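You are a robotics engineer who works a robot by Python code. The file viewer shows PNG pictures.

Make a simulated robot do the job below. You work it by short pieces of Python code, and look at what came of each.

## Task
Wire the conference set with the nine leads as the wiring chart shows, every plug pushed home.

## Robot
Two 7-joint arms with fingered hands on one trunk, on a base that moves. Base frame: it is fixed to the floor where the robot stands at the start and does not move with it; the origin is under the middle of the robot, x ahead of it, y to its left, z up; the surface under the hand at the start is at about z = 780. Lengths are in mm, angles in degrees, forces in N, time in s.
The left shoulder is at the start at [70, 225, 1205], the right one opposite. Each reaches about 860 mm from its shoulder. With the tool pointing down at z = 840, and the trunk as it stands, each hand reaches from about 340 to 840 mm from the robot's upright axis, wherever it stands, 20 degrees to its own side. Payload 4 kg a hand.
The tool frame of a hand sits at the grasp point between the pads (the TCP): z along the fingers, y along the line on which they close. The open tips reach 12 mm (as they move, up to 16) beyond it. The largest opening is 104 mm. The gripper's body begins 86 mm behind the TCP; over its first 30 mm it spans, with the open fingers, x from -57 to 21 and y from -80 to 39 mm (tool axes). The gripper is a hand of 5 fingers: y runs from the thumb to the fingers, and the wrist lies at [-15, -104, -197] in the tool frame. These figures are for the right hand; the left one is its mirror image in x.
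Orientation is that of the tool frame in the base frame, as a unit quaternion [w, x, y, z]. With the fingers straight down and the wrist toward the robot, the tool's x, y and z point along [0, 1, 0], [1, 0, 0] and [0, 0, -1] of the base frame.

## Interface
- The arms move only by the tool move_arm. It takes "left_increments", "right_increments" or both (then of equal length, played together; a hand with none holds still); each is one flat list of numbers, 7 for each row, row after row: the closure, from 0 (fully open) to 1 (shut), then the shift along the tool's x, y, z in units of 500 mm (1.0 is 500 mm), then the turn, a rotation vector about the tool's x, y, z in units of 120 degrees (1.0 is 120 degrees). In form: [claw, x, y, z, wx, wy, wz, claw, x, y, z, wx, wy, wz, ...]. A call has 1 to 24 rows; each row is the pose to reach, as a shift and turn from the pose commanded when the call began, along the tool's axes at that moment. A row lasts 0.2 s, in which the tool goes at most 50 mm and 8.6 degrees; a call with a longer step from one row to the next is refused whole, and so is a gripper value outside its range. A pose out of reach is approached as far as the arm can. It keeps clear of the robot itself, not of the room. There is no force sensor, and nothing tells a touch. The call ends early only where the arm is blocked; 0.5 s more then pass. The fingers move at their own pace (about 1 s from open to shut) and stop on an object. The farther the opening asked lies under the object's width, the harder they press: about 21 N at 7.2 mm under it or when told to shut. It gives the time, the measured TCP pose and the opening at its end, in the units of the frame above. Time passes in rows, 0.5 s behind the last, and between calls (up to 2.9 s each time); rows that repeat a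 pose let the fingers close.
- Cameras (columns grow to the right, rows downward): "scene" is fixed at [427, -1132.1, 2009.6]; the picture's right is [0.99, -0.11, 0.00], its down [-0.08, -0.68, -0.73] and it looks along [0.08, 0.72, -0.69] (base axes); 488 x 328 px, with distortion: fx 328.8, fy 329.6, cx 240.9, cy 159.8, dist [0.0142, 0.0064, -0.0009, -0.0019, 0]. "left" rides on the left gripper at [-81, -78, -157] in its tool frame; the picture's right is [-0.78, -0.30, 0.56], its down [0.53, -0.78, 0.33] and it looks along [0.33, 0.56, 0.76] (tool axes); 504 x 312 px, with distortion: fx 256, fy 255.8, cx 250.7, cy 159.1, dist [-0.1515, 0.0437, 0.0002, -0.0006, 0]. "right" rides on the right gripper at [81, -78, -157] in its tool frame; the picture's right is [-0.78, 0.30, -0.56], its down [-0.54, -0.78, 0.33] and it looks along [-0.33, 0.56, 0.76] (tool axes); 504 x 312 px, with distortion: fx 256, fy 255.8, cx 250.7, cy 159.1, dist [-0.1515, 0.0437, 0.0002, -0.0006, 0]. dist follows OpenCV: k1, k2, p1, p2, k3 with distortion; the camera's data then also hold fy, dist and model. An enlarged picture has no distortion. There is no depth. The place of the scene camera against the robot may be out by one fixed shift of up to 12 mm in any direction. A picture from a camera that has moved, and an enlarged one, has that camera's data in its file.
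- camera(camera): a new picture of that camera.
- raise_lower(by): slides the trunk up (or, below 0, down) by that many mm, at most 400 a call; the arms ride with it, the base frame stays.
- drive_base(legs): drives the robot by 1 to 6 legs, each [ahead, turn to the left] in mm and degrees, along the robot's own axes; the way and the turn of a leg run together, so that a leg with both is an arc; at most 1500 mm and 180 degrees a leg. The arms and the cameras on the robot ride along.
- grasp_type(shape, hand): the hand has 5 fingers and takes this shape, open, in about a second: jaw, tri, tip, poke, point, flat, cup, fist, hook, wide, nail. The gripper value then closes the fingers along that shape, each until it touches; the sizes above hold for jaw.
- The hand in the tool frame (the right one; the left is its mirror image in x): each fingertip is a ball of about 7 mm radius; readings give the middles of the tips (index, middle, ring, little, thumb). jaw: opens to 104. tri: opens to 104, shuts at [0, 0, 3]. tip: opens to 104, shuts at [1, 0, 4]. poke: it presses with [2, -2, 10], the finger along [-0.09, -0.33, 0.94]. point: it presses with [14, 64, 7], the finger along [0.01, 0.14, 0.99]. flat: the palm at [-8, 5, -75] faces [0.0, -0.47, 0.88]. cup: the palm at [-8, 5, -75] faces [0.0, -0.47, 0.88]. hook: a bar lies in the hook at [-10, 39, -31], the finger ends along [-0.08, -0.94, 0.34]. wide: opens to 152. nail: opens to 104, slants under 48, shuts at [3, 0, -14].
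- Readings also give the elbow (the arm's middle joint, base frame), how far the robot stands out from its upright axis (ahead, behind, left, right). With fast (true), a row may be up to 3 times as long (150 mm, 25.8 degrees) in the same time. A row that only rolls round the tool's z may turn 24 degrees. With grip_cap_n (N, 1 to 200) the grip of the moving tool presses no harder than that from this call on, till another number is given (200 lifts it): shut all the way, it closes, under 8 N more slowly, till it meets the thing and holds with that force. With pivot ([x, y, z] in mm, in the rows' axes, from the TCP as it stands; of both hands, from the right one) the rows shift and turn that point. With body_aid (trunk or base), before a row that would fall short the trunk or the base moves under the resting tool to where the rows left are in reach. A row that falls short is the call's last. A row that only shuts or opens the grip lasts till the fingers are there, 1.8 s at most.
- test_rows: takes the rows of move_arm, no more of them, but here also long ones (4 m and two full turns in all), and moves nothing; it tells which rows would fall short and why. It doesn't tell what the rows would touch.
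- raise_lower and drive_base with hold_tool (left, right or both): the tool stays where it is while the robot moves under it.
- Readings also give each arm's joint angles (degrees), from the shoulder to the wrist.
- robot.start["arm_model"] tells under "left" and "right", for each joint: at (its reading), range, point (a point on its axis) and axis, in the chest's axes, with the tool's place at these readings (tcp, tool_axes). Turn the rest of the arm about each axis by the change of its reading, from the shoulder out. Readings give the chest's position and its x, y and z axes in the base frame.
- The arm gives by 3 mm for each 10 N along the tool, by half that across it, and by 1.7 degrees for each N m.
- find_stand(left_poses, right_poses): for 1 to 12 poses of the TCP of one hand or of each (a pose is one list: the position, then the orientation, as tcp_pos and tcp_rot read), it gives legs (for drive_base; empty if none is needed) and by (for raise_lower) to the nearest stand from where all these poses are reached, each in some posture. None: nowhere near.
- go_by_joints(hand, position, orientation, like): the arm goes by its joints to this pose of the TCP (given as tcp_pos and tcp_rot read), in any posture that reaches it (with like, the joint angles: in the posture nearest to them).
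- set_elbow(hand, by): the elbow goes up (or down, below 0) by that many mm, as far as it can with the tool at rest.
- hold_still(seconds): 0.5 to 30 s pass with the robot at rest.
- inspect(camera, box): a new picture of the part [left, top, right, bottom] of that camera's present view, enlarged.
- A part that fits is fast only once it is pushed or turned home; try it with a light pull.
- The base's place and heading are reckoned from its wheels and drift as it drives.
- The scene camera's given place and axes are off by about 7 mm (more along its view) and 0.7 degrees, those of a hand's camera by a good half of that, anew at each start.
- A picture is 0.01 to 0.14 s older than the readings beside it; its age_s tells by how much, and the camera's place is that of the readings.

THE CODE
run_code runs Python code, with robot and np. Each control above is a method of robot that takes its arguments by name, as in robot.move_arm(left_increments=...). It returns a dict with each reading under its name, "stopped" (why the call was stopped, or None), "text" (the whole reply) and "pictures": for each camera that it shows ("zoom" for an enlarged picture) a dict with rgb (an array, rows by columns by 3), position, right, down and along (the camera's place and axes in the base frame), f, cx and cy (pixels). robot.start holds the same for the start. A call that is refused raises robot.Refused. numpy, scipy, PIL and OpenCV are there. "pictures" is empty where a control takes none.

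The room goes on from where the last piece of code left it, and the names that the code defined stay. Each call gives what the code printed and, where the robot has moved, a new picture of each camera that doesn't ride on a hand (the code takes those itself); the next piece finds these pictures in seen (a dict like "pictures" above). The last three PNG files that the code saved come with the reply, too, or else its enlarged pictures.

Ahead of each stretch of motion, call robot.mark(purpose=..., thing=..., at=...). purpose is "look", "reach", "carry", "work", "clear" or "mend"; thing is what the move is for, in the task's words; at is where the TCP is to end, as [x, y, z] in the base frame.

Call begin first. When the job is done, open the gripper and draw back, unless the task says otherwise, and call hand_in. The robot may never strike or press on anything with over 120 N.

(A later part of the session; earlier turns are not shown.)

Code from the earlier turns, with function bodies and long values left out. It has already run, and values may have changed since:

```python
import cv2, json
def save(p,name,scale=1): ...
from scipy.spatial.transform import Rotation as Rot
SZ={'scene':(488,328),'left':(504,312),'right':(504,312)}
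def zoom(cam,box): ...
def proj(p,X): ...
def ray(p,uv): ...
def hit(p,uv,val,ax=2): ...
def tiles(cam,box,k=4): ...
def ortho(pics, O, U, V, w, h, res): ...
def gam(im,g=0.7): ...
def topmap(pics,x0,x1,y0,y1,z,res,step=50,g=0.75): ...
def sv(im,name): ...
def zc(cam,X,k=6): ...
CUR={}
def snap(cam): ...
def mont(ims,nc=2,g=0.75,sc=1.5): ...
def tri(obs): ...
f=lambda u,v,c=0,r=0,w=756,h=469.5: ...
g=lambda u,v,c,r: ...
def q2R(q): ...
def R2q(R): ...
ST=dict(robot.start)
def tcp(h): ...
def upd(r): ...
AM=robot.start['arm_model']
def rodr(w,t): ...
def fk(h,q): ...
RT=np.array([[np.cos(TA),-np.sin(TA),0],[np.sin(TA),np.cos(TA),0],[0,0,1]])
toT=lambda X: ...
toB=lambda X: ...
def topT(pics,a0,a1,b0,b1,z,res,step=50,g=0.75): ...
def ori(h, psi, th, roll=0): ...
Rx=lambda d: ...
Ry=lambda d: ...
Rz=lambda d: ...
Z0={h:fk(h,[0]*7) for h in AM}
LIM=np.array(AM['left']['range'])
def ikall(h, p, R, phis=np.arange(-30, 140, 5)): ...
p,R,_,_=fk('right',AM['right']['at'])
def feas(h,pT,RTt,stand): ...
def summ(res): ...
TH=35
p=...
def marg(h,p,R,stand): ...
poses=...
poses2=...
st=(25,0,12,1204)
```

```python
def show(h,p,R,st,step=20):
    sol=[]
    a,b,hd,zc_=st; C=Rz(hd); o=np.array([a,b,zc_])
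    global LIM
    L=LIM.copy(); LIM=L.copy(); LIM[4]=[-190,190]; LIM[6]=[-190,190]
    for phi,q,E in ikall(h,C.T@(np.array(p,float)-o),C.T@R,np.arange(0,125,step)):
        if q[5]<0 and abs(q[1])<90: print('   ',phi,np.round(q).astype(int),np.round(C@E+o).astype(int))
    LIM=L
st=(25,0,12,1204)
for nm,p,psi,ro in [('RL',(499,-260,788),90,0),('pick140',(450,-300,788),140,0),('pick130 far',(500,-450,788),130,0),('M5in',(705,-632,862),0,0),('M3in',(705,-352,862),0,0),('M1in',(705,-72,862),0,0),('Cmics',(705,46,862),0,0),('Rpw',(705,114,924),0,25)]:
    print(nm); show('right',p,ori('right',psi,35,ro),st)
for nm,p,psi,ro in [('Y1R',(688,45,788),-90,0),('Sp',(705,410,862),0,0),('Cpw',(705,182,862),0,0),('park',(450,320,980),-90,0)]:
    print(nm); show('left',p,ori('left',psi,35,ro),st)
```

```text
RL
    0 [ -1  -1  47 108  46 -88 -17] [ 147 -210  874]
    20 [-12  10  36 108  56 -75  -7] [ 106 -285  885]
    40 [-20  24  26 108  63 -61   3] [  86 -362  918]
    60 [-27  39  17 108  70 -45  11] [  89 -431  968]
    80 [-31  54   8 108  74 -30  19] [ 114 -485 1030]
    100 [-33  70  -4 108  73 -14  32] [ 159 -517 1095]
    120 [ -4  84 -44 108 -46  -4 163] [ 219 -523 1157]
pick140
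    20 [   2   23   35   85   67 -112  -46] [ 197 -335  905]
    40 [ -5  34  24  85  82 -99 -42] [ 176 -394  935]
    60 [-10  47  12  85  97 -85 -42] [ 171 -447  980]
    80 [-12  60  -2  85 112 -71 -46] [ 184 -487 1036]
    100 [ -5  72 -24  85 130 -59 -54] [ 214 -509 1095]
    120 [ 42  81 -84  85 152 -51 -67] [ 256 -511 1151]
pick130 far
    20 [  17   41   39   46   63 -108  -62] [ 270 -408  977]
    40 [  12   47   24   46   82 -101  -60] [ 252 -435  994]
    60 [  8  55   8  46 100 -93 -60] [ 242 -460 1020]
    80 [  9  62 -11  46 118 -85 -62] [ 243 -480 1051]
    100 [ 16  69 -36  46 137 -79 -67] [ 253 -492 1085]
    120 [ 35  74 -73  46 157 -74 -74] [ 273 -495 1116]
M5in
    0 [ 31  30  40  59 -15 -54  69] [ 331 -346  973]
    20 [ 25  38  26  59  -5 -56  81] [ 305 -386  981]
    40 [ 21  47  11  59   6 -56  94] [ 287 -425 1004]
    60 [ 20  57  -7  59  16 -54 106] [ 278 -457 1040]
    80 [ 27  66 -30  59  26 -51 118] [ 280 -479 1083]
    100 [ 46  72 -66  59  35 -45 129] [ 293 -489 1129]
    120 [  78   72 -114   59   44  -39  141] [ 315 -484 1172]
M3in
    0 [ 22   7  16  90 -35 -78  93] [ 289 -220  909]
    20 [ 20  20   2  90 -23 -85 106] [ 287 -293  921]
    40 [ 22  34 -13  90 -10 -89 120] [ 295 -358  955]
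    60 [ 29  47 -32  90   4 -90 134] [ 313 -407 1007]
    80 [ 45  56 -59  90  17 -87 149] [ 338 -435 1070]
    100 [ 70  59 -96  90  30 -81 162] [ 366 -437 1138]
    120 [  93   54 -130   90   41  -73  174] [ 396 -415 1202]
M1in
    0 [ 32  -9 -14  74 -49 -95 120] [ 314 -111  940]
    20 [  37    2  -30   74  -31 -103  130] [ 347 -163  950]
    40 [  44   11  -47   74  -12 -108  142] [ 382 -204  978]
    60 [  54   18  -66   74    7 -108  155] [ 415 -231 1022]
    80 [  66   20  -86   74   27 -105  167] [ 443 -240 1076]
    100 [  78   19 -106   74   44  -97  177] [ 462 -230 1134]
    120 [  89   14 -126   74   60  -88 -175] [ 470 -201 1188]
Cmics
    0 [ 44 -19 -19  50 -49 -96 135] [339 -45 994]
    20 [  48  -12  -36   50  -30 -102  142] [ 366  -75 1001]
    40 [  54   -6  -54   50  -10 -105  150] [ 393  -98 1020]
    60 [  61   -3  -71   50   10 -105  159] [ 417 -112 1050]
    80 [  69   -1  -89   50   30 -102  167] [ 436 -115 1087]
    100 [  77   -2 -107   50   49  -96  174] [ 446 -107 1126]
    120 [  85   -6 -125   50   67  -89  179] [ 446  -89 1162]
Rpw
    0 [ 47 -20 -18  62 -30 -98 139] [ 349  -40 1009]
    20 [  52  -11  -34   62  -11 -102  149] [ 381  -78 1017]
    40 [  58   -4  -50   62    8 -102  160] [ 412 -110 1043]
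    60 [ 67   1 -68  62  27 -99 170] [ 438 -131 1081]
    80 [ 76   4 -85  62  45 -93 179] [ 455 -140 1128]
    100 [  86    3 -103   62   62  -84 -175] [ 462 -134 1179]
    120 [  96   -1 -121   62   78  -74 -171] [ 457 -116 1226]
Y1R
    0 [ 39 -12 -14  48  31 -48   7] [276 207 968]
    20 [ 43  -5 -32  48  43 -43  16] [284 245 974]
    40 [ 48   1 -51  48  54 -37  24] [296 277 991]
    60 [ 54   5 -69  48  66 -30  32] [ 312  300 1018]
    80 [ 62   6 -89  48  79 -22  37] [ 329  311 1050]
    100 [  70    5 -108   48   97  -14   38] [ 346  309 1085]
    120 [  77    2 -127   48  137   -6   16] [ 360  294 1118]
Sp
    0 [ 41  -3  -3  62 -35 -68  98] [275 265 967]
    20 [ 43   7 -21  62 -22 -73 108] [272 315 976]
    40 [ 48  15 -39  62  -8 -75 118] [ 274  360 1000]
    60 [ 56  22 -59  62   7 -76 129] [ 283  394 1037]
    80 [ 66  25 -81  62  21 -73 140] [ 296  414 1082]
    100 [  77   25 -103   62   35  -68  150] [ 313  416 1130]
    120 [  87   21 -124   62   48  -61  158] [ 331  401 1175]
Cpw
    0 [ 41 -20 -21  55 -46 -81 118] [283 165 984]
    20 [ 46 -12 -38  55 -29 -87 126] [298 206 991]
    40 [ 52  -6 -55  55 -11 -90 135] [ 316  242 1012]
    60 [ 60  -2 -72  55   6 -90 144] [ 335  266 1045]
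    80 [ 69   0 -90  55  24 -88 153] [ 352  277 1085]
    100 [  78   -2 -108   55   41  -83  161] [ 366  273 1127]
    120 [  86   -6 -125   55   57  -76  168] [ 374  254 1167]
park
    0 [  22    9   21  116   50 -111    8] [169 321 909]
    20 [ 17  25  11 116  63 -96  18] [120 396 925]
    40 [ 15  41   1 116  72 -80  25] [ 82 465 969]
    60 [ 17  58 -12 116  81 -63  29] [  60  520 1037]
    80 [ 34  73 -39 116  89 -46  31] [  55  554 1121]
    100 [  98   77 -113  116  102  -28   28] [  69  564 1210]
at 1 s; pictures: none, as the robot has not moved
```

```python
for st in [(30,0,20,1204),(30,0,26,1204)]:
  for ro in (20,40):
    print(st,ro); show('right',(705,250,862),ori('right',0,35,ro),st)
st=(30,0,24,1204)
print('RL'); show('right',(499,-260,788),ori('right',90,35,0),st)
for p,psi,th in [((500,330,1000),-90,0),((500,330,1000),-60,20),((480,340,980),-45,35)]:
    print('park',p,psi,th); show('left',p,ori('left',psi,th,0),st)
```

```text
(30, 0, 20, 1204) 20
(30, 0, 20, 1204) 40
    0 [ 50 -20 -16  46 -21 -81 158] [ 364   10 1020]
    20 [ 53 -13 -34  46  -4 -83 166] [ 391  -15 1026]
    40 [ 58  -8 -52  46  13 -82 174] [ 417  -33 1044]
    60 [  65   -4  -69   46   31  -79 -178] [ 439  -45 1071]
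    80 [  72   -3  -87   46   47  -74 -172] [ 455  -47 1105]
    100 [  80   -4 -106   46   64  -68 -167] [ 461  -40 1140]
    120 [  87   -7 -124   46   81  -60 -165] [ 459  -25 1174]
(30, 0, 26, 1204) 20
    20 [ 60 -16 -31  30 -16 -91 163] [ 398   44 1063]
    40 [ 64 -13 -50  30   4 -91 168] [ 415   34 1074]
    60 [ 68 -10 -68  30  23 -90 173] [ 428   29 1090]
    80 [ 73  -9 -87  30  42 -87 177] [ 437   28 1110]
    100 [  78  -10 -105   30   61  -83 -179] [ 441   32 1131]
    120 [  82  -12 -124   30   80  -78 -178] [ 439   41 1150]
(30, 0, 26, 1204) 40
    0 [ 45 -14 -14  57 -21 -86 156] [367  11 992]
    20 [ 48  -6 -31  57  -4 -88 166] [ 402  -19 1000]
    40 [ 54   1 -49  57  13 -87 176] [ 436  -43 1023]
    60 [  62    6  -67   57   30  -84 -175] [ 464  -57 1057]
    80 [  71    8  -86   57   46  -78 -167] [ 484  -59 1100]
    100 [  81    7 -105   57   62  -70 -161] [ 493  -50 1145]
    120 [  89    4 -123   57   78  -61 -157] [ 490  -30 1187]
RL
    0 [ -2  -5  69 111  49 -95 -23] [ 180 -172  873]
    20 [-16   3  57 111  59 -81 -13] [ 126 -240  885]
    40 [-29  13  46 111  68 -66  -5] [  93 -314  918]
    60 [-40  25  38 111  75 -50   1] [  85 -385  968]
    80 [-50  38  31 111  82 -33   6] [ 103 -445 1029]
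    100 [-61  52  27 111  89 -16   9] [ 144 -486 1094]
park (500, 330, 1000) -90 0
    0 [  37   -5   -7  108   10 -109   -9] [210 293 954]
    20 [  41   10  -19  108   26 -104    7] [187 374 969]
    40 [ 48  24 -34 108  39 -95  21] [ 168  446 1011]
    60 [ 60  36 -53 108  50 -83  33] [ 154  499 1077]
    80 [ 79  43 -77 108  59 -70  43] [ 147  527 1158]
    100 [ 100   43 -104  108   66  -55   51] [ 149  528 1243]
    120 [ 118   36 -128  108   72  -39   59] [ 158  500 1324]
park (500, 330, 1000) -60 20
    0 [  32   -4   -6  114    8 -105   24] [186 291 935]
    20 [  35   12  -18  114   22 -100   41] [161 375 951]
    40 [ 42  27 -32 114  34 -92  57] [141 450 995]
    60 [ 55  39 -51 114  44 -81  70] [ 128  506 1063]
    80 [ 75  47 -76 114  51 -69  82] [ 124  536 1147]
    100 [  99   46 -105  114   55  -55   94] [ 129  538 1235]
    120 [ 118   39 -130  114   57  -41  106] [ 143  510 1319]
park (480, 340, 980) -45 35
    0 [ 20  -1  -3 122  10 -94  41] [125 281 901]
    20 [ 22  16 -14 122  19 -89  59] [ 95 368 917]
    40 [ 29  32 -27 122  27 -82  75] [ 75 448 962]
    60 [ 42  45 -46 122  32 -73  91] [  67  509 1033]
    80 [ 64  54 -74 122  35 -63 107] [  73  546 1119]
    100 [  93   54 -108  122   35  -53  125] [  91  552 1211]
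    120 [ 116   45 -136  122   29  -43  145] [ 119  529 1297]
at 1 s; pictures: none, as the robot has not moved
```

```python
from scipy.spatial.transform import Slerp, RotationSpline
from scipy.interpolate import CubicSpline, PchipInterpolator
CMD={h:tcp(h) for h in('left','right')}
CLAW={'left':0.0,'right':0.0}
def rv(R): return Rot.from_matrix(R).as_rotvec(degrees=True)
def path(h,wps,v=32,w=6.5,n=None,ease=True):
    # wps: list of (p,R[,claw]) in the base frame; returns list of (p,R,claw)
    P=[CMD[h][0]]; Rs=[CMD[h][1]]; C=[CLAW[h]]
    for x in wps:
        P.append(np.array(x[0],float)); Rs.append(x[1]); C.append(x[2] if len(x)>2 and x[2] is not None else C[-1])
    P=np.array(P); d=[max(np.linalg.norm(P[i+1]-P[i])/v,np.linalg.norm(rv(Rs[i].T@Rs[i+1]))/w,1e-3) for i in range(len(P)-1)]
    s=np.r_[0,np.cumsum(d)]
    fp=PchipInterpolator(s,P) if len(P)>2 else (lambda t:P[0]+np.outer(t/s[-1],P[1]-P[0]))
    fr=Slerp(s,Rot.from_matrix(np.array(Rs)))
    N=n or max(1,int(np.ceil(s[-1]+(2 if ease and s[-1]>2 else 0))))
    while True:
        if ease and N>2:
            k=np.minimum(1,np.minimum(np.arange(1,N+1),np.arange(N,0,-1))/2.6); t=np.cumsum(k); t=t/t[-1]*s[-1]
        else: t=np.arange(1,N+1)/N*s[-1]
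        t=np.clip(t,0,s[-1]); pp=fp(t); rr=fr(t).as_matrix()
        dp=np.linalg.norm(np.diff(np.vstack([P[:1],pp]),axis=0),axis=1).max()
        dr=max(np.linalg.norm(rv(a.T@b)) for a,b in zip([Rs[0]]+list(rr[:-1]),rr))
        if dp<48 and dr<8.3: break
        N+=1
    return list(zip(pp,rr,np.interp(t,s,C)))
def rows(h,tr):
    p0,R0_=CMD[h]; out=[]
    for p,R,c in tr: out+=[float(c)]+[float(x) for x in (R0_.T@(p-p0))/500]+[float(x) for x in rv(R0_.T@R)/120]
    return out
def status(h):
    p,R=tcp(h); pc,Rc=CMD[h]
    print('%s t=%.1f T=%s meas-cmd(T)=%s rot(T)=%s w=%.1f q=%s elbowT=%s'%(h,ST['clock'],toT(p),toT(p-pc),toT(rv(R@Rc.T)),ST[h+'_gripper_width'],np.round(ST[h+'_joint angles']).astype(int),np.round(toT(ST[h+'_elbow']))))
def run(trs,quiet=False,**kw):
    N=max(len(t) for t in trs.values())
    for h in trs: trs[h]=list(trs[h])+[trs[h][-1]]*(N-len(trs[h]))
    k=int(np.ceil(N/24)); m=int(np.ceil(N/k))
    for i in range(0,N,m):
        r=upd(robot.move_arm(**{h+'_increments':rows(h,t[i:i+m]) for h,t in trs.items()},**kw))
        for h,t in trs.items():
            p,R,c=t[i:i+m][-1]; CMD[h]=(np.array(p),np.array(R)); CLAW[h]=c
        if r['stopped']:
            print('STOPPED',r['stopped']); print(r['text'])
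            for h in trs: status(h); CMD[h]=tcp(h)
            return r
    if not quiet:
        for h in trs: status(h)
    return r
def test(h,tr):
    if len(tr)>24: tr=[tr[i] for i in np.linspace(0,len(tr)-1,24).round().astype(int)]
    r=robot.test_rows(**{h+'_increments':rows(h,tr)}); print(r['text']); return r
def W(h,p,psi,th=35,roll=0,claw=None): return (toB(p),RT@ori(h,psi,th,roll),claw)
# left waiting pose, expressed for the stand to come, carried back to the present stand
S1=(30,0,22); C1=Rz(22)
pc=C1.T@(np.array([470,290,1000.])-[30,0,0]); Rc=C1.T@ori('left',-70,15)
print(pc)
trL=path('left',[(pc,Rc,0.0)]); r=test('left',trL); print(r.keys())
q0=np.array(ST['right_joint angles'])
sol=[x for x in feas('right',(499,-285,880),ori('right',90,35),(30,0,22,1204)) if x[1][5]<0 and x[0]==50 and abs(x[1][1])<90][0]; print(sol)
for s in np.linspace(0,1,11):
    p,R,pts,_=fk('right',q0+(sol[1]-q0)*s); o=np.array([30,0,1204]); print(np.round(C1@p+o),np.round(C1@pts[5]+o),np.round(C1@pts[3]+o))
for nm,u,v in [('head1',606,43),('head2',660,110),('head3',722,183),('head5',872,370)]:
    pass
zz=zoom('scene',[160,100,400,320])
for u,v in [(606,43),(660,110),(722,183),(790,270),(872,370)]:
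    uv=(u/2.5,v/2.5); d=toT(ray(zz,uv)); o=toT(zz['position'])
    print([np.round(o+d*(b-o[1])/d[1]) for b in [-100-140*[606,660,722,790,872].index(u)]])
```

```text
[ 516.6   104.06 1000.  ]
every row is in reach
left fingertips at the last pose, as now bent (base frame): [[573.0, 96.0, 999.0], [575.0, 112.0, 993.0], [577.0, 130.0, 993.0], [574.0, 149.0, 1007.0], [457.0, 106.0, 998.0]]
dict_keys(['stopped', 'text', 'every row is in reach', 'left fingertips at the last pose, as now bent (base frame)', 'pictures'])
(np.int64(50), array([-35.19,  26.09,  50.13, 119.49,  75.35, -67.52,   8.69]), array([  93.49, -388.39,  959.9 ]))
[ 629.  -31. 1133.] [ 537.  -84. 1331.] [ 471. -327. 1148.]
[ 562.   59. 1137.] [ 545.  -93. 1301.] [ 463. -322. 1107.]
[ 508.   99. 1200.] [ 552. -109. 1268.] [ 446. -320. 1066.]
[ 506.   80. 1284.] [ 557. -132. 1232.] [ 421. -322. 1027.]
[ 563.   10. 1338.] [ 557. -160. 1193.] [ 388. -327.  993.]
[ 648.  -84. 1323.] [ 551. -193. 1153.] [ 349. -334.  964.]
[ 716. -176. 1236.] [ 537. -232. 1115.] [ 303. -343.  943.]
[ 733. -243. 1109.] [ 513. -275. 1080.] [ 253. -354.  931.]
[ 691. -279.  987.] [ 481. -320. 1053.] [ 200. -366.  930.]
[ 605. -288.  906.] [ 441. -366. 1036.] [ 146. -378.  939.]
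[ 499. -285.  880.] [ 395. -411. 1033.] [  94. -388.  960.]
[array([ 735., -100., 1136.])]
[array([ 737., -240., 1135.])]
[array([ 739., -380., 1140.])]
[array([ 737., -520., 1142.])]
[array([ 736., -660., 1148.])]
at 1 s; pictures: scene, 105_zoom.png
```

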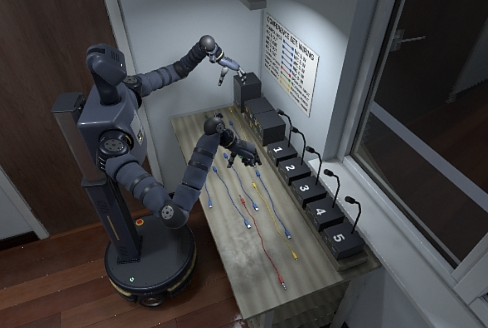

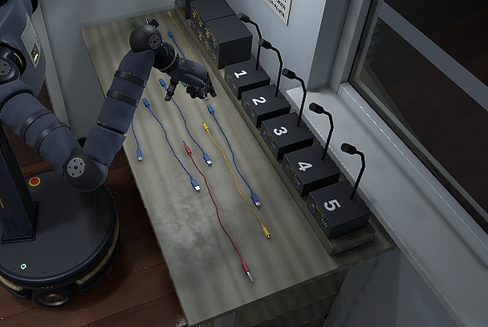

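```python
from scipy.optimize import least_squares
from scipy import ndimage as ndi
SOCK={'Sp':([716,410,862],'r'),'Csp':([716,250,862],'r'),'Cpw':([716,182,862],'y'),'Crec':([716,114,862],'g'),'Cmics':([716,46,862],'b'),
 'Sc':([716,246,924],'y'),'Sr':([716,182,924],'y'),'Rpw':([716,114,924],'y'),'Rin':([716,50,924],'g')}
for i in range(5):
    SOCK['M%din'%(i+1)]=([717,-72-140*i,861],'b'); SOCK['M%dout'%(i+1)]=([717,-128-140*i,861],'b')
SOCK={k:[np.array(v[0],float),v[1]] for k,v in SOCK.items()}
def cscore(im,c):
    im=im.astype(np.float32); r,g_,b=im[...,0],im[...,1],im[...,2]
    return {'b':b-(r*0.75+g_*0.25),'y':(r+g_)/2-b,'r':r-(g_+b)/2,'g':g_-(r*0.6+b*0.4)}[c]
CORR={c:None for c in SZ}
def fix(p,cam): return p
def visible(cam,X,m=6):
    p=fix(CUR[cam],cam); d=X-p['position']; z=d@p['along']
    if z<30 or np.hypot(d@p['right'],d@p['down'])/z>1.45: return False
    u,v=proj(p,X); W_,H_=SZ[cam]; return m<u<W_-m and m<v<H_-m
def zfix(cam,X,size=None):
    p=fix(CUR[cam],cam); u,v=proj(p,X); W_,H_=SZ[cam]; k=6
    if size: 
        d=X-p['position']; z=d@p['along']; sc=p['f']/z*np.linalg.norm(d)/z
        k=min(6,max(1.5,H_/(size*sc)))
    w,h=W_/k,H_/k
    x=min(max(u-w/2,0),W_-w); y=min(max(v-h/2,0),H_-h)
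    return zoom(cam,[x,y,x+w,y+h])
def ringfit(p,X,c,half=26,res=6,R0=11.0):
    O=toB([X[0],X[1]+half,X[2]+half]); im=ortho([p],O,toB([0,-1,0]),[0,0,-1],2*half,2*half,res)
    s=ndi.gaussian_filter(cscore(im,c),1.0); valid=im.sum(-1)>0
    yy,xx=np.mgrid[-15*res:15*res+1,-15*res:15*res+1]; rr=np.hypot(xx,yy)/res
    k=((rr>R0-2.2)&(rr<R0-.3)).astype(np.float32); k/=k.sum(); k2=((rr>R0+.6)&(rr<R0+2.5)).astype(np.float32); k-=k2/k2.sum()
    m=cv2.filter2D(s,-1,k,borderType=cv2.BORDER_REPLICATE); cy,cx=np.unravel_index(np.argmax(m),m.shape); c0=np.array([cx,cy],float); R=R0*res
    if m.max()<6: return None,im
    ang=np.radians(np.arange(0,360,4)); 
    for it,wd in enumerate((2.2,1.3)):
        r=R+np.arange(-wd*res,wd*res+.01,0.5); pts=[]
        for a in ang:
            v=ndi.map_coordinates(s,[c0[1]+r*np.sin(a),c0[0]+r*np.cos(a)],order=1,mode='nearest')
            if ndi.map_coordinates(valid.astype(float),[[c0[1]+r[-1]*np.sin(a)],[c0[0]+r[-1]*np.cos(a)]],order=1)[0]<1: continue
            hi=v[:4].mean(); lo=v[-4:].mean()
            if hi-lo<0.45*m.max(): continue
            t=(hi+lo)/2; i=np.where((v[:-1]>=t)&(v[1:]<t))[0]
            if len(i)!=1: continue
            i=i[0]; rr_=r[i]+0.5*(v[i]-t)/(v[i]-v[i+1]); pts.append(c0+rr_*np.array([np.cos(a),np.sin(a)]))
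        pts=np.array(pts)
        if len(pts)<30: return None,im
        f_=least_squares(lambda x:np.linalg.norm(pts-x[:2],axis=1)-x[2],[*c0,R],loss='cauchy',f_scale=0.15*res); c0=f_.x[:2]; R=f_.x[2]
    inl=np.abs(f_.fun)<0.35*res
    Xc=np.array([X[0],X[1]+half-c0[0]/res,X[2]+half-c0[1]/res])
    im=np.ascontiguousarray(gam(im,0.6))
    for q_ in pts[inl]: cv2.circle(im,(int(round(q_[0])),int(round(q_[1]))),1,(255,0,255),-1)
    cv2.drawMarker(im,(int(round(c0[0])),int(round(c0[1]))),(255,255,255),0,12,1)
    return dict(X=Xc,R=R/res,n=int(inl.sum()),rms=float(np.std(f_.fun[inl])/res),uv=proj(p,toB(Xc))),im
OBS=[]; VIEW=[0]; STAND=[0]
def meta(p): return {k:v for k,v in p.items() if k!='rgb'}
def survey(cam,names=None,add=True,verbose=True,half=26,minn=45):
    snap(cam); ims=[]; VIEW[0]+=1; out={}
    for nm in (names or SOCK):
        X,c=SOCK[nm]
        if not visible(cam,toB(X)): continue
        p=zfix(cam,toB(X),size=45); pf=fix(p,cam)
        r,im=ringfit(pf,X,c,half)
        im=np.ascontiguousarray(im); cv2.putText(im,nm+' '+cam,(3,14),0,0.5,(255,255,0),1); ims.append(im)
        if r and r['n']>=minn:
            out[nm]=r
            if verbose: print(cam,nm,r['X'],'R %.2f n %d rms %.2f'%(r['R'],r['n'],r['rms']))
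            if add: OBS.append(dict(cam=cam,view=VIEW[0],stand=STAND[0],name=nm,p=meta(p),uv=r['uv'],n=r['n'],Rang=r['R']/np.linalg.norm(toB(r['X'])-pf['position'])))
    return ims,out
ims=[]
for c in SZ: ims+=survey(c,add=False)[0]
sv(mont(ims,7,1,0.7),'a.png')
```

```text
scene Sp [716.   415.85 852.45] R 11.07 n 68 rms 0.15
scene Csp [716.   259.68 854.83] R 10.90 n 76 rms 0.12
scene Cpw [716.   189.02 855.52] R 10.82 n 83 rms 0.11
scene Crec [716.   118.72 856.83] R 10.79 n 88 rms 0.13
scene Cmics [716.    47.97 857.42] R 10.95 n 61 rms 0.17
scene Sc [716.   256.44 916.7 ] R 10.92 n 90 rms 0.15
scene Sr [716.   190.49 917.54] R 10.86 n 86 rms 0.15
scene Rpw [716.   119.01 918.61] R 10.84 n 87 rms 0.14
scene Rin [716.    53.51 918.95] R 10.77 n 88 rms 0.15
scene M1in [717.   -67.91 857.06] R 10.79 n 72 rms 0.16
scene M1out [ 717.   -124.05  857.84] R 10.81 n 77 rms 0.16
scene M2in [ 717.   -208.15  858.84] R 10.68 n 76 rms 0.15
scene M2out [ 717.   -264.07  859.74] R 10.67 n 73 rms 0.15
scene M3in [ 717.   -348.25  860.61] R 10.62 n 80 rms 0.14
scene M3out [ 717.   -404.39  861.4 ] R 10.70 n 81 rms 0.13
scene M4in [ 717.   -488.13  862.49] R 10.61 n 82 rms 0.14
scene M4out [ 717.   -544.03  863.01] R 10.66 n 85 rms 0.14
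scene M5in [ 717.   -628.08  864.33] R 10.60 n 80 rms 0.14
scene M5out [ 717.   -683.92  864.94] R 10.66 n 86 rms 0.13
left Csp [716.   251.28 858.56] R 10.36 n 82 rms 0.16
left Cpw [716.   182.85 858.15] R 10.38 n 80 rms 0.15
left Crec [716.   114.36 857.66] R 10.38 n 80 rms 0.18
left Cmics [716.    45.86 857.45] R 10.57 n 84 rms 0.19
left Sc [716.   247.25 919.9 ] R 10.34 n 73 rms 0.17
left Sr [716.   182.77 919.58] R 10.36 n 66 rms 0.18
left Rpw [716.   114.2  919.33] R 10.35 n 72 rms 0.18
left Rin [716.    49.6  918.93] R 10.35 n 66 rms 0.17
left M1in [717.   -69.9  854.44] R 10.54 n 86 rms 0.16
left M1out [ 717.   -125.39  854.1 ] R 10.59 n 87 rms 0.17
left M2in [ 717.   -208.37  853.76] R 10.51 n 87 rms 0.17
left M2out [ 717.   -264.13  853.27] R 10.56 n 81 rms 0.18
right M1in [717.   -79.04 869.94] R 10.34 n 79 rms 0.19
right M1out [ 717.   -133.63  869.65] R 10.41 n 80 rms 0.18
right M2in [ 717.   -215.66  869.26] R 10.46 n 89 rms 0.19
right M2out [ 717.   -270.61  868.98] R 10.51 n 83 rms 0.19
right M3in [ 717.   -352.95  868.43] R 10.46 n 81 rms 0.17
right M3out [ 717.   -408.13  868.34] R 10.53 n 82 rms 0.19
right M4in [ 717.   -490.67  867.89] R 10.44 n 75 rms 0.18
right M4out [ 717.   -546.29  867.57] R 10.62 n 84 rms 0.19
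right M5in [ 717.   -629.77  867.29] R 10.33 n 69 rms 0.13
at 1 s; pictures: a.png
```

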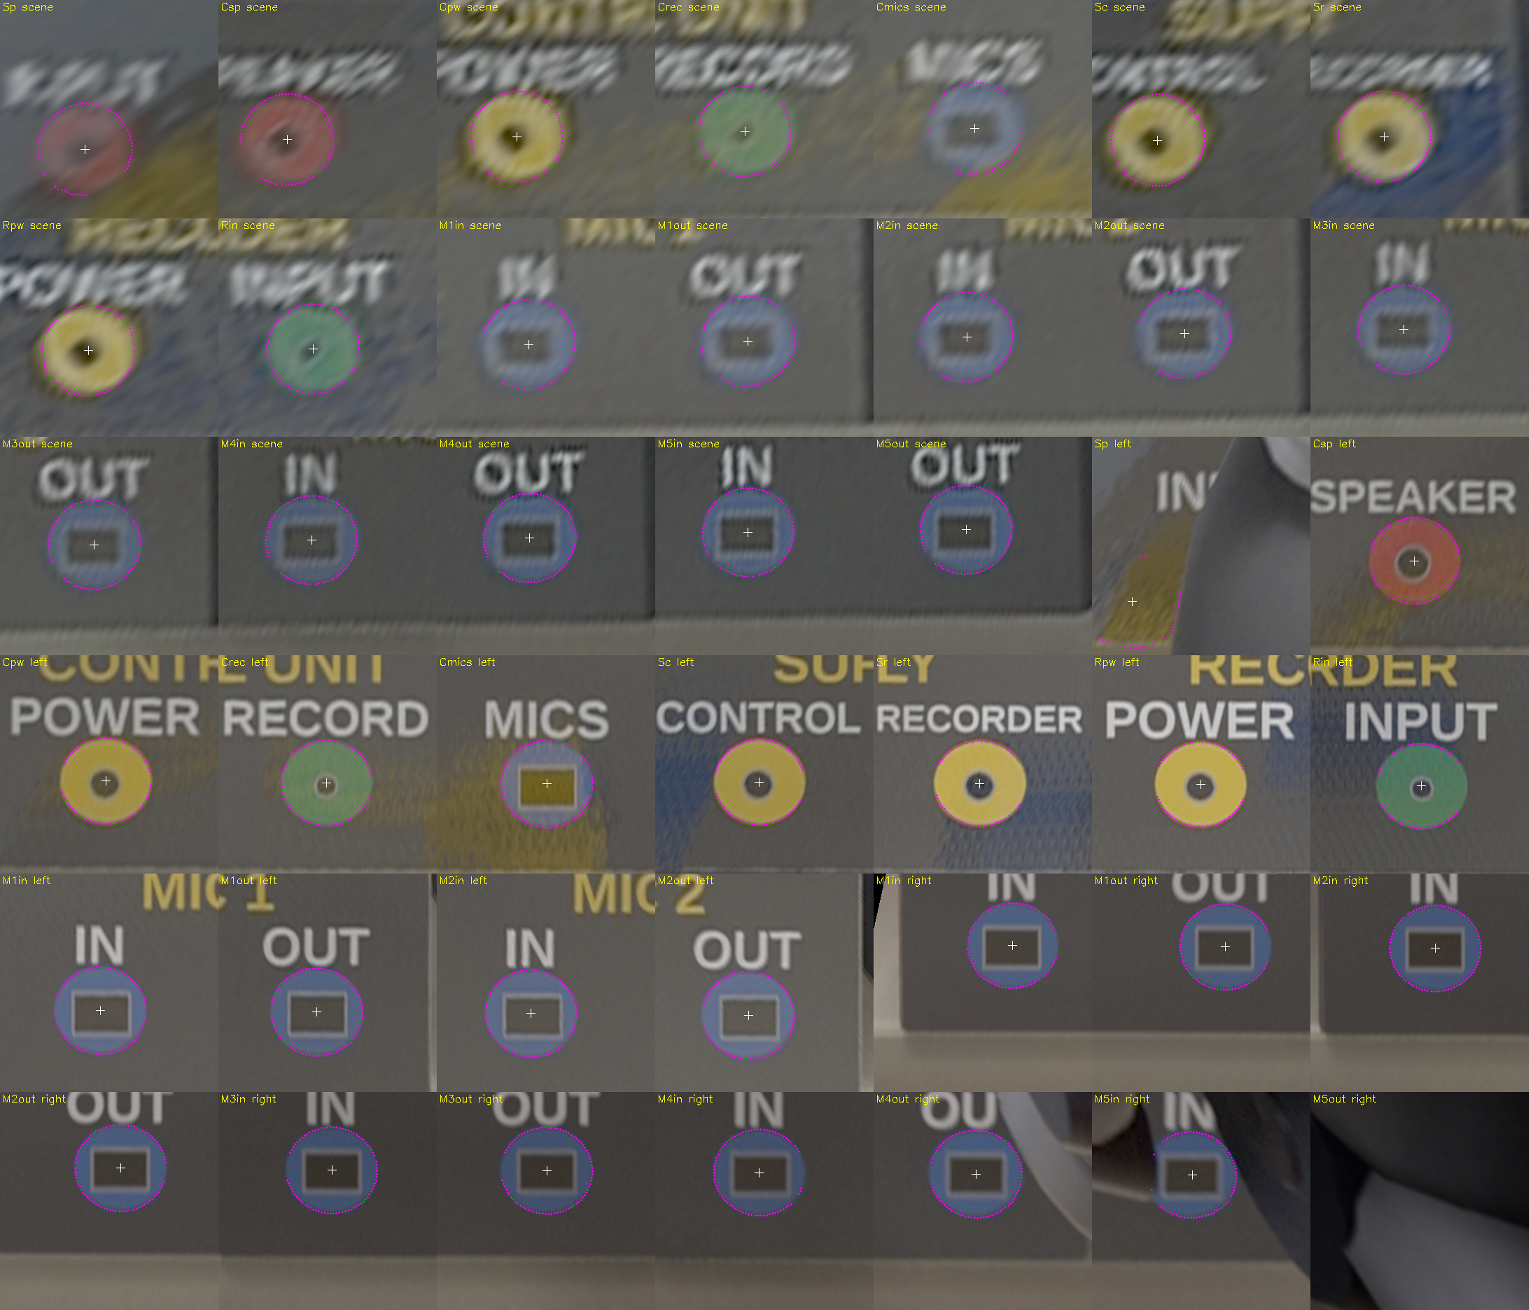

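```python
SOCK['Sp'][0]=np.array([716,404,858.])
for c in SZ: survey(c,verbose=False)
OBS=[o for o in OBS if not(o['name']=='Sp' and o['cam']=='left')]
robot.mark(purpose='reach',thing='red lead (left hand waits for its second plug, clear of the wall)',at=[float(x) for x in pc])
trL=path('left',[(pc,Rc,0.0)])
r=run({'left':trL})
r=upd(robot.grasp_type(shape='tip',hand='left')); status('left'); print(ST['left_elbow'],ST['stands out'],ST['chest position'],ST['left_fingertips'])
print(C1@np.array(ST['left_elbow'])+[30,0,0])
ims=survey('left')[0]
sv(mont([CUR['left']],1,0.7,2),'a.png')
```

```text
left t=3.4 T=[ 525.66  -23.78 1000.2 ] meas-cmd(T)=[-0.76  0.24  0.2 ] rot(T)=[0.01 0.17 0.18] w=103.8 q=[ 52  39 -48 122  44 -87  64] elbowT=[ 380.  344. 1052.]
left t=4.3 T=[ 526.    -22.42 1000.  ] meas-cmd(T)=[-0.42  1.59  0.  ] rot(T)=[0.01 0.17 0.18] w=103.3 q=[ 52  40 -48 122  44 -87  64] elbowT=[ 380.  344. 1052.]
[285.9, 425.7, 1052.0] [612.0, 270.0, 501.0, 549.0] [-0.1, -1.2, 1206.7] [[-1.0, 58.2, 3.2], [8.6, -4.6, -41.3], [25.8, -8.6, -49.9], [35.9, -8.8, -55.1], [-0.3, -59.1, 2.5]]
[ 135.61  501.8  1052.  ]
left M1in [717.   -73.31 853.14] R 10.42 n 73 rms 0.21
left M1out [ 717.   -128.71  852.83] R 10.48 n 64 rms 0.20
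left M2in [ 717.   -211.7   852.39] R 10.42 n 74 rms 0.19
left M2out [ 717.   -267.28  852.14] R 10.49 n 73 rms 0.19
left M3in [ 717.   -350.63  851.79] R 10.50 n 72 rms 0.18
left M3out [ 717.   -406.31  851.56] R 10.56 n 71 rms 0.18
at 4 s; pictures: scene, a.png
```

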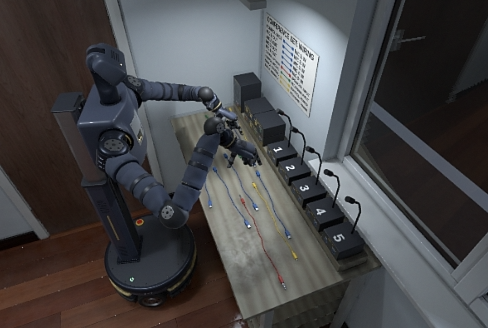

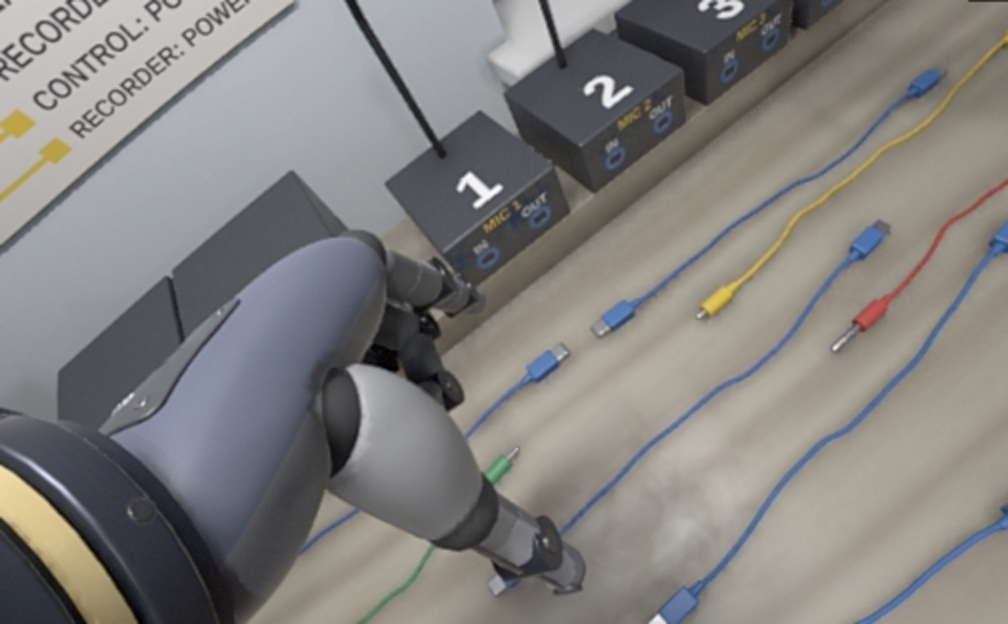

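```python
r=upd(robot.set_elbow(hand='left',by=-100)); status('left'); print(r['stopped'],ST['left_elbow'],ST['stands out'],ST['chest position'])
print('elbow after turn',C1@np.array(ST['left_elbow'])+[30,0,0])
```

```text
left t=5.7 T=[527.26 -21.49 999.4 ] meas-cmd(T)=[ 0.84  2.52 -0.6 ] rot(T)=[-0.14  0.21  0.18] w=104.1 q=[  34   17  -22  121   27 -104   41] elbowT=[333. 239. 953.]
None [265.0, 312.9, 953.4] [612.0, 270.0, 384.0, 549.0] [-0.1, -1.1, 1206.3]
elbow after turn [158.49 389.39 953.4 ]
at 6 s; pictures: scene
```

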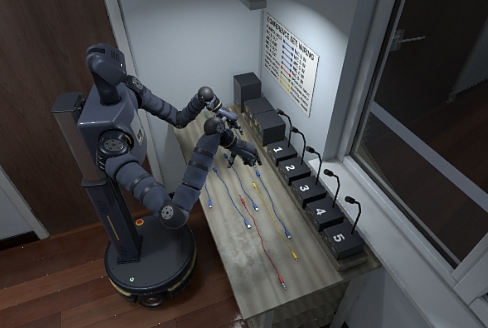

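```python
survey('left',verbose=False)
pcR=C1.T@(np.array([499,-275,875.])-[30,0,0]); RcR=C1.T@ori('right',90,35)
sol=[x for x in feas('right',(499,-275,875),ori('right',90,35),(30,0,22,1204)) if x[1][5]<0 and x[0]==55 and abs(x[1][1])<90][0]
print(pcR,sol)
robot.mark(purpose='reach',thing='red lead',at=[float(x) for x in toB([499,-275,875])])
try:
    r=upd(robot.go_by_joints(hand='right',position=[float(x) for x in pcR],orientation=[float(x) for x in R2q(RcR)],like=[float(x) for x in sol[1]]))
    CMD['right']=(pcR,RcR); print(r['stopped']); status('right'); status('left'); print(ST['stands out'],ST['chest position'])
except robot.Refused as e: print('refused',e)
```

```text
[ 331.83 -430.67  875.  ] (np.int64(55), array([-38.59,  28.41,  47.22, 120.32,  75.48, -62.07,  10.9 ]), array([  88.67, -402.24,  974.13]))
None
right t=11.3 T=[ 217.6  -499.17  875.2 ] meas-cmd(T)=[-0.18 -1.02  0.2 ] rot(T)=[0.16 0.07 0.16] w=104.2 q=[-39  29  47 120  76 -61  11] elbowT=[-190. -361.  979.]
left t=11.3 T=[527.   -22.97 999.  ] meas-cmd(T)=[ 0.57  1.04 -1.  ] rot(T)=[0.01 0.17 0.18] w=104.1 q=[  34   17  -22  121   28 -104   41] elbowT=[334. 240. 953.]
[583.0, 270.0, 384.0, 565.0] [0.6, -0.3, 1204.6]
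at 11 s; pictures: scene, 231_zoom.png, 232_zoom.png, 233_zoom.png
```

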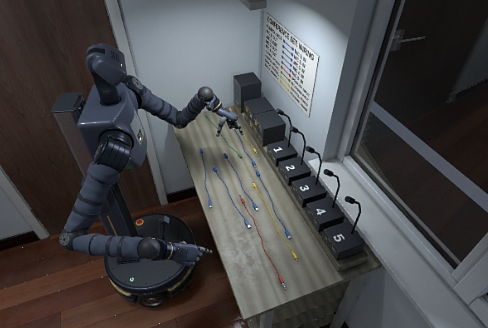

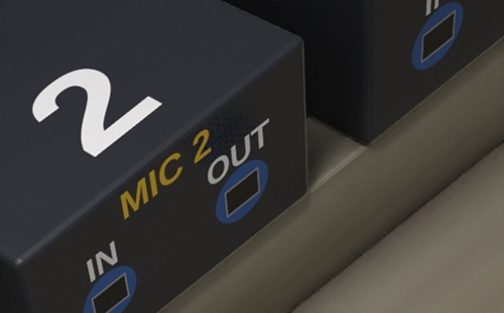

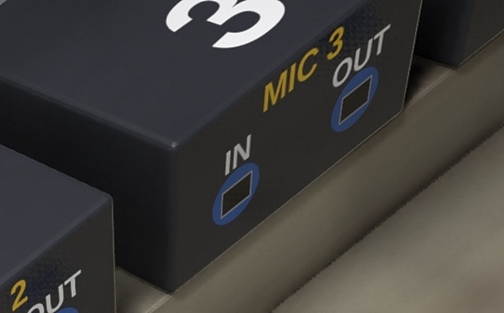

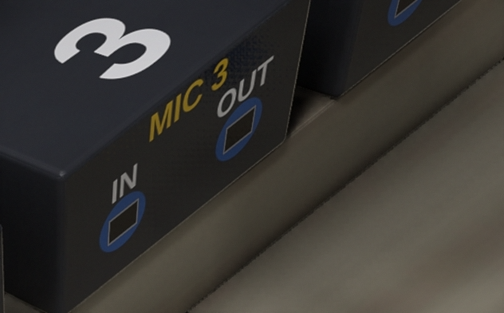

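```python
ims,_=survey('right')
S1t=tiles('scene',[160,60,400,328],4)
sv(topT(S1t,280,800,-800,560,787,1.15),'b.png')
sv(mont([CUR['right'],zoom('scene',[60,20,222,129]),zoom('scene',[100,100,222,182]),zoom('scene',[0,0,162,109])],2,0.5,1.5),'a.png')
```

```text
right M2in [ 717.   -222.44  861.32] R 10.48 n 73 rms 0.22
right M2out [ 717.   -277.85  861.28] R 10.61 n 63 rms 0.20
at 11 s; pictures: b.png, a.png
```

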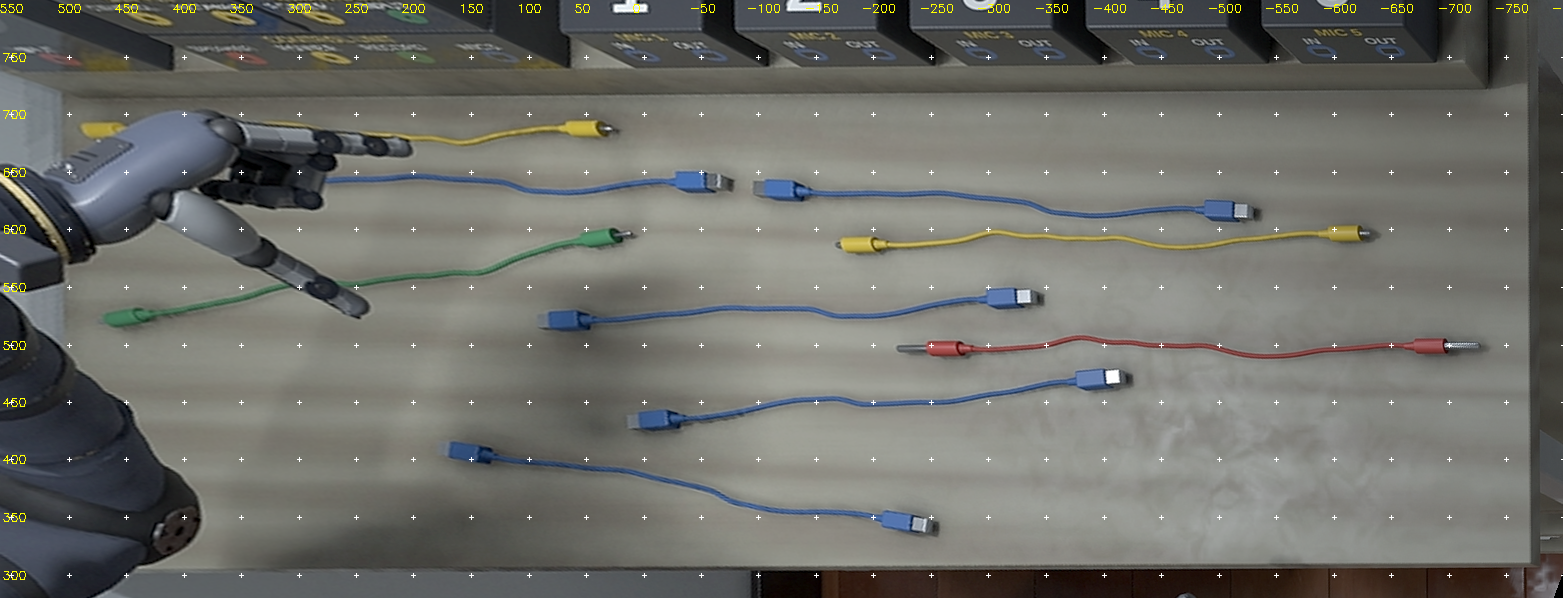

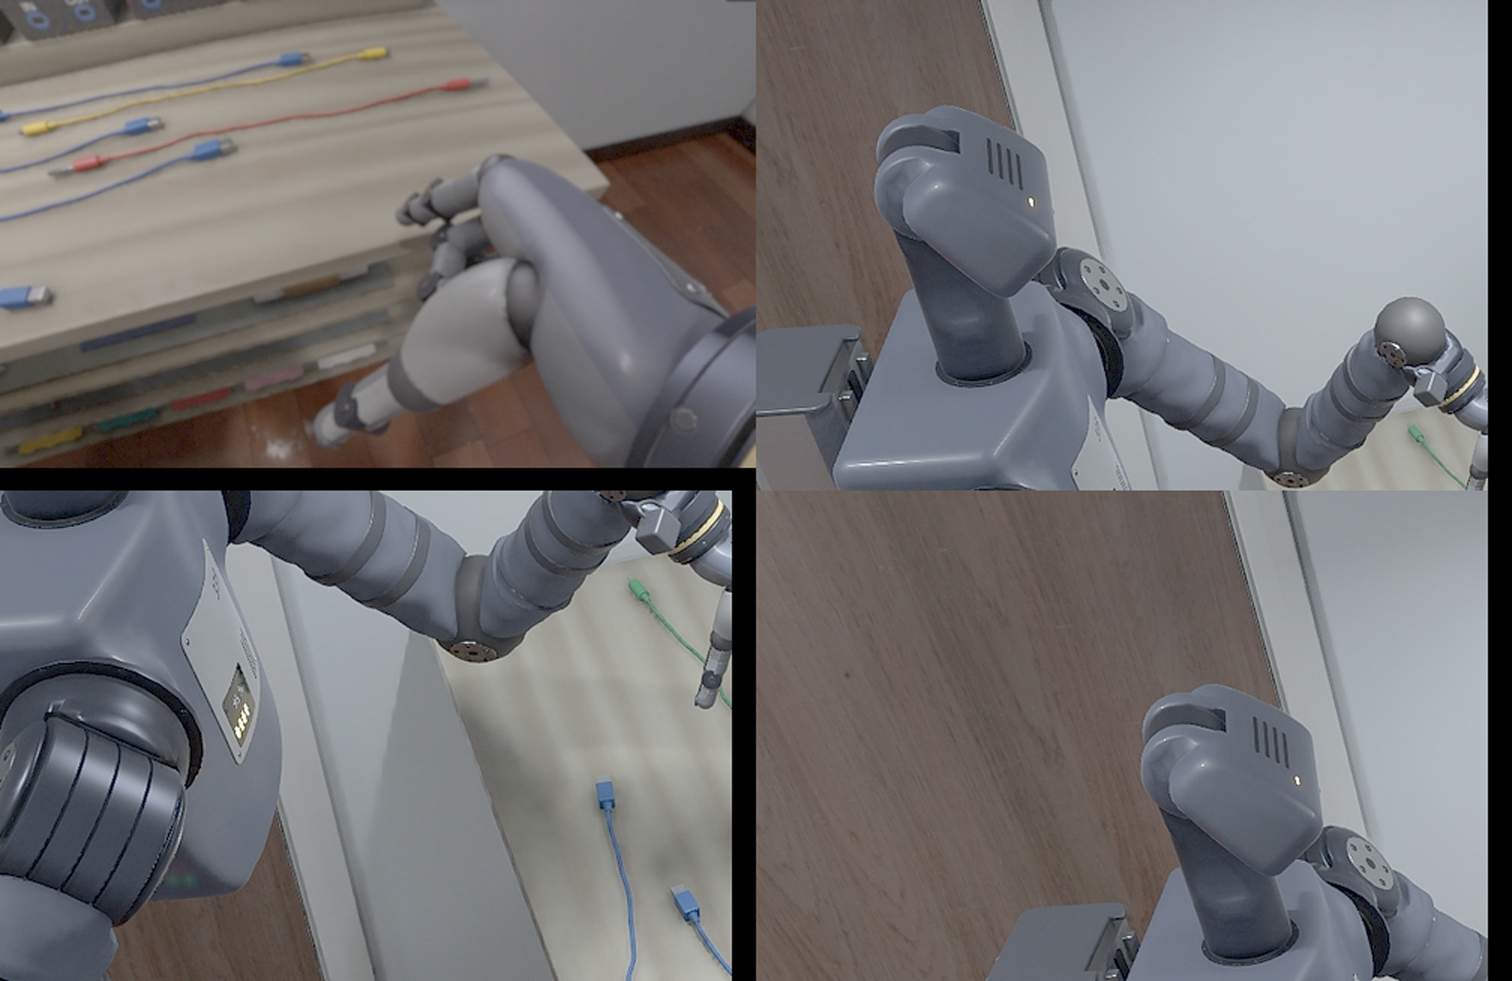

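```python
for z in (0,60,120,200): print(z,toT(hit(CUR['right'],(150/1.5,428/1.5),z)),toT(hit(CUR['right'],(350/1.5,372/1.5),z)))
def chest():
    x,y,hd=ST['robot x, y, heading']; return np.array([x,y,0]),Rz(hd)
def drive(legs,**kw):
    o0,C0=chest(); r=upd(robot.drive_base(legs=legs,**kw)); STAND[0]+=1
    for h in CMD: CMD[h]=tcp(h)
    print(r['stopped'],ST['robot x, y, heading'],ST['stands out']); status('left'); status('right'); return r
robot.mark(purpose='reach',thing='red lead',at=[float(x) for x in toB([499,-275,875])])
r=drive([[28,36]])
```

```text
0 [448.25  41.6    0.  ] [ 440.38 -508.8     0.  ]
60 [430.73  12.28  60.  ] [ 423.32 -506.69   60.  ]
120 [413.22 -17.05 120.  ] [ 406.25 -504.58  120.  ]
200 [389.86 -56.15 200.  ] [ 383.49 -501.77  200.  ]
None [24.7, 11.8, 36.8] [583.0, 270.0, 384.0, 566.0]
left t=13.5 T=[ 463.03  296.28 1000.8 ] meas-cmd(T)=[0. 0. 0.] rot(T)=[0. 0. 0.] w=104.1 q=[  34   17  -22  122   27 -104   41] elbowT=[151. 393. 952.]
right t=13.5 T=[ 499.02 -267.06  875.2 ] meas-cmd(T)=[0. 0. 0.] rot(T)=[0. 0. 0.] w=104.2 q=[-39  29  47 120  76 -61  11] elbowT=[  92. -405.  976.]
at 14 s; pictures: scene
```

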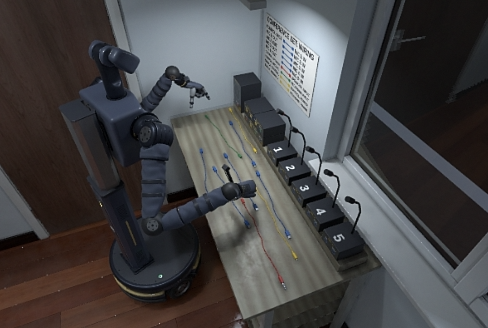

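```python
ims=survey('right')[0]+survey('left')[0]
sv(mont(ims,7,1,0.7),'a.png')
sv(mont([CUR['left'],CUR['right']],2,0.7,1.5),'b.png')
```

```text
right Csp [716.   242.63 863.4 ] R 10.46 n 76 rms 0.20
right Cpw [716.   174.33 863.36] R 10.45 n 78 rms 0.21
right Crec [716.   105.89 863.26] R 10.36 n 79 rms 0.22
right Cmics [716.    37.81 863.19] R 10.48 n 70 rms 0.19
right M1in [717.   -76.47 862.42] R 10.40 n 62 rms 0.18
right M1out [ 717.   -131.6   862.38] R 10.43 n 63 rms 0.20
right M2in [ 717.   -214.59  862.33] R 10.37 n 63 rms 0.19
right M2out [ 717.   -269.87  862.23] R 10.44 n 65 rms 0.22
right M3in [ 717.   -352.96  862.17] R 10.41 n 66 rms 0.21
right M3out [ 717.   -408.53  862.2 ] R 10.54 n 58 rms 0.20
right M4in [ 717.   -491.93  862.04] R 10.47 n 62 rms 0.19
left Sp [716.   412.18 850.69] R 10.40 n 63 rms 0.20
left Csp [716.   258.52 850.86] R 10.49 n 68 rms 0.21
left Cpw [716.   189.26 851.  ] R 10.45 n 69 rms 0.21
left Crec [716.   119.87 851.  ] R 10.51 n 69 rms 0.23
left Cmics [716.    50.68 851.05] R 10.48 n 75 rms 0.21
left Sc [716.   254.46 912.91] R 10.44 n 66 rms 0.22
left Sr [716.   188.95 912.89] R 10.47 n 61 rms 0.21
left Rpw [716.   119.74 912.96] R 10.44 n 67 rms 0.21
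left Rin [716.    54.53 912.93] R 10.46 n 71 rms 0.22
at 14 s; pictures: a.png, b.png
```

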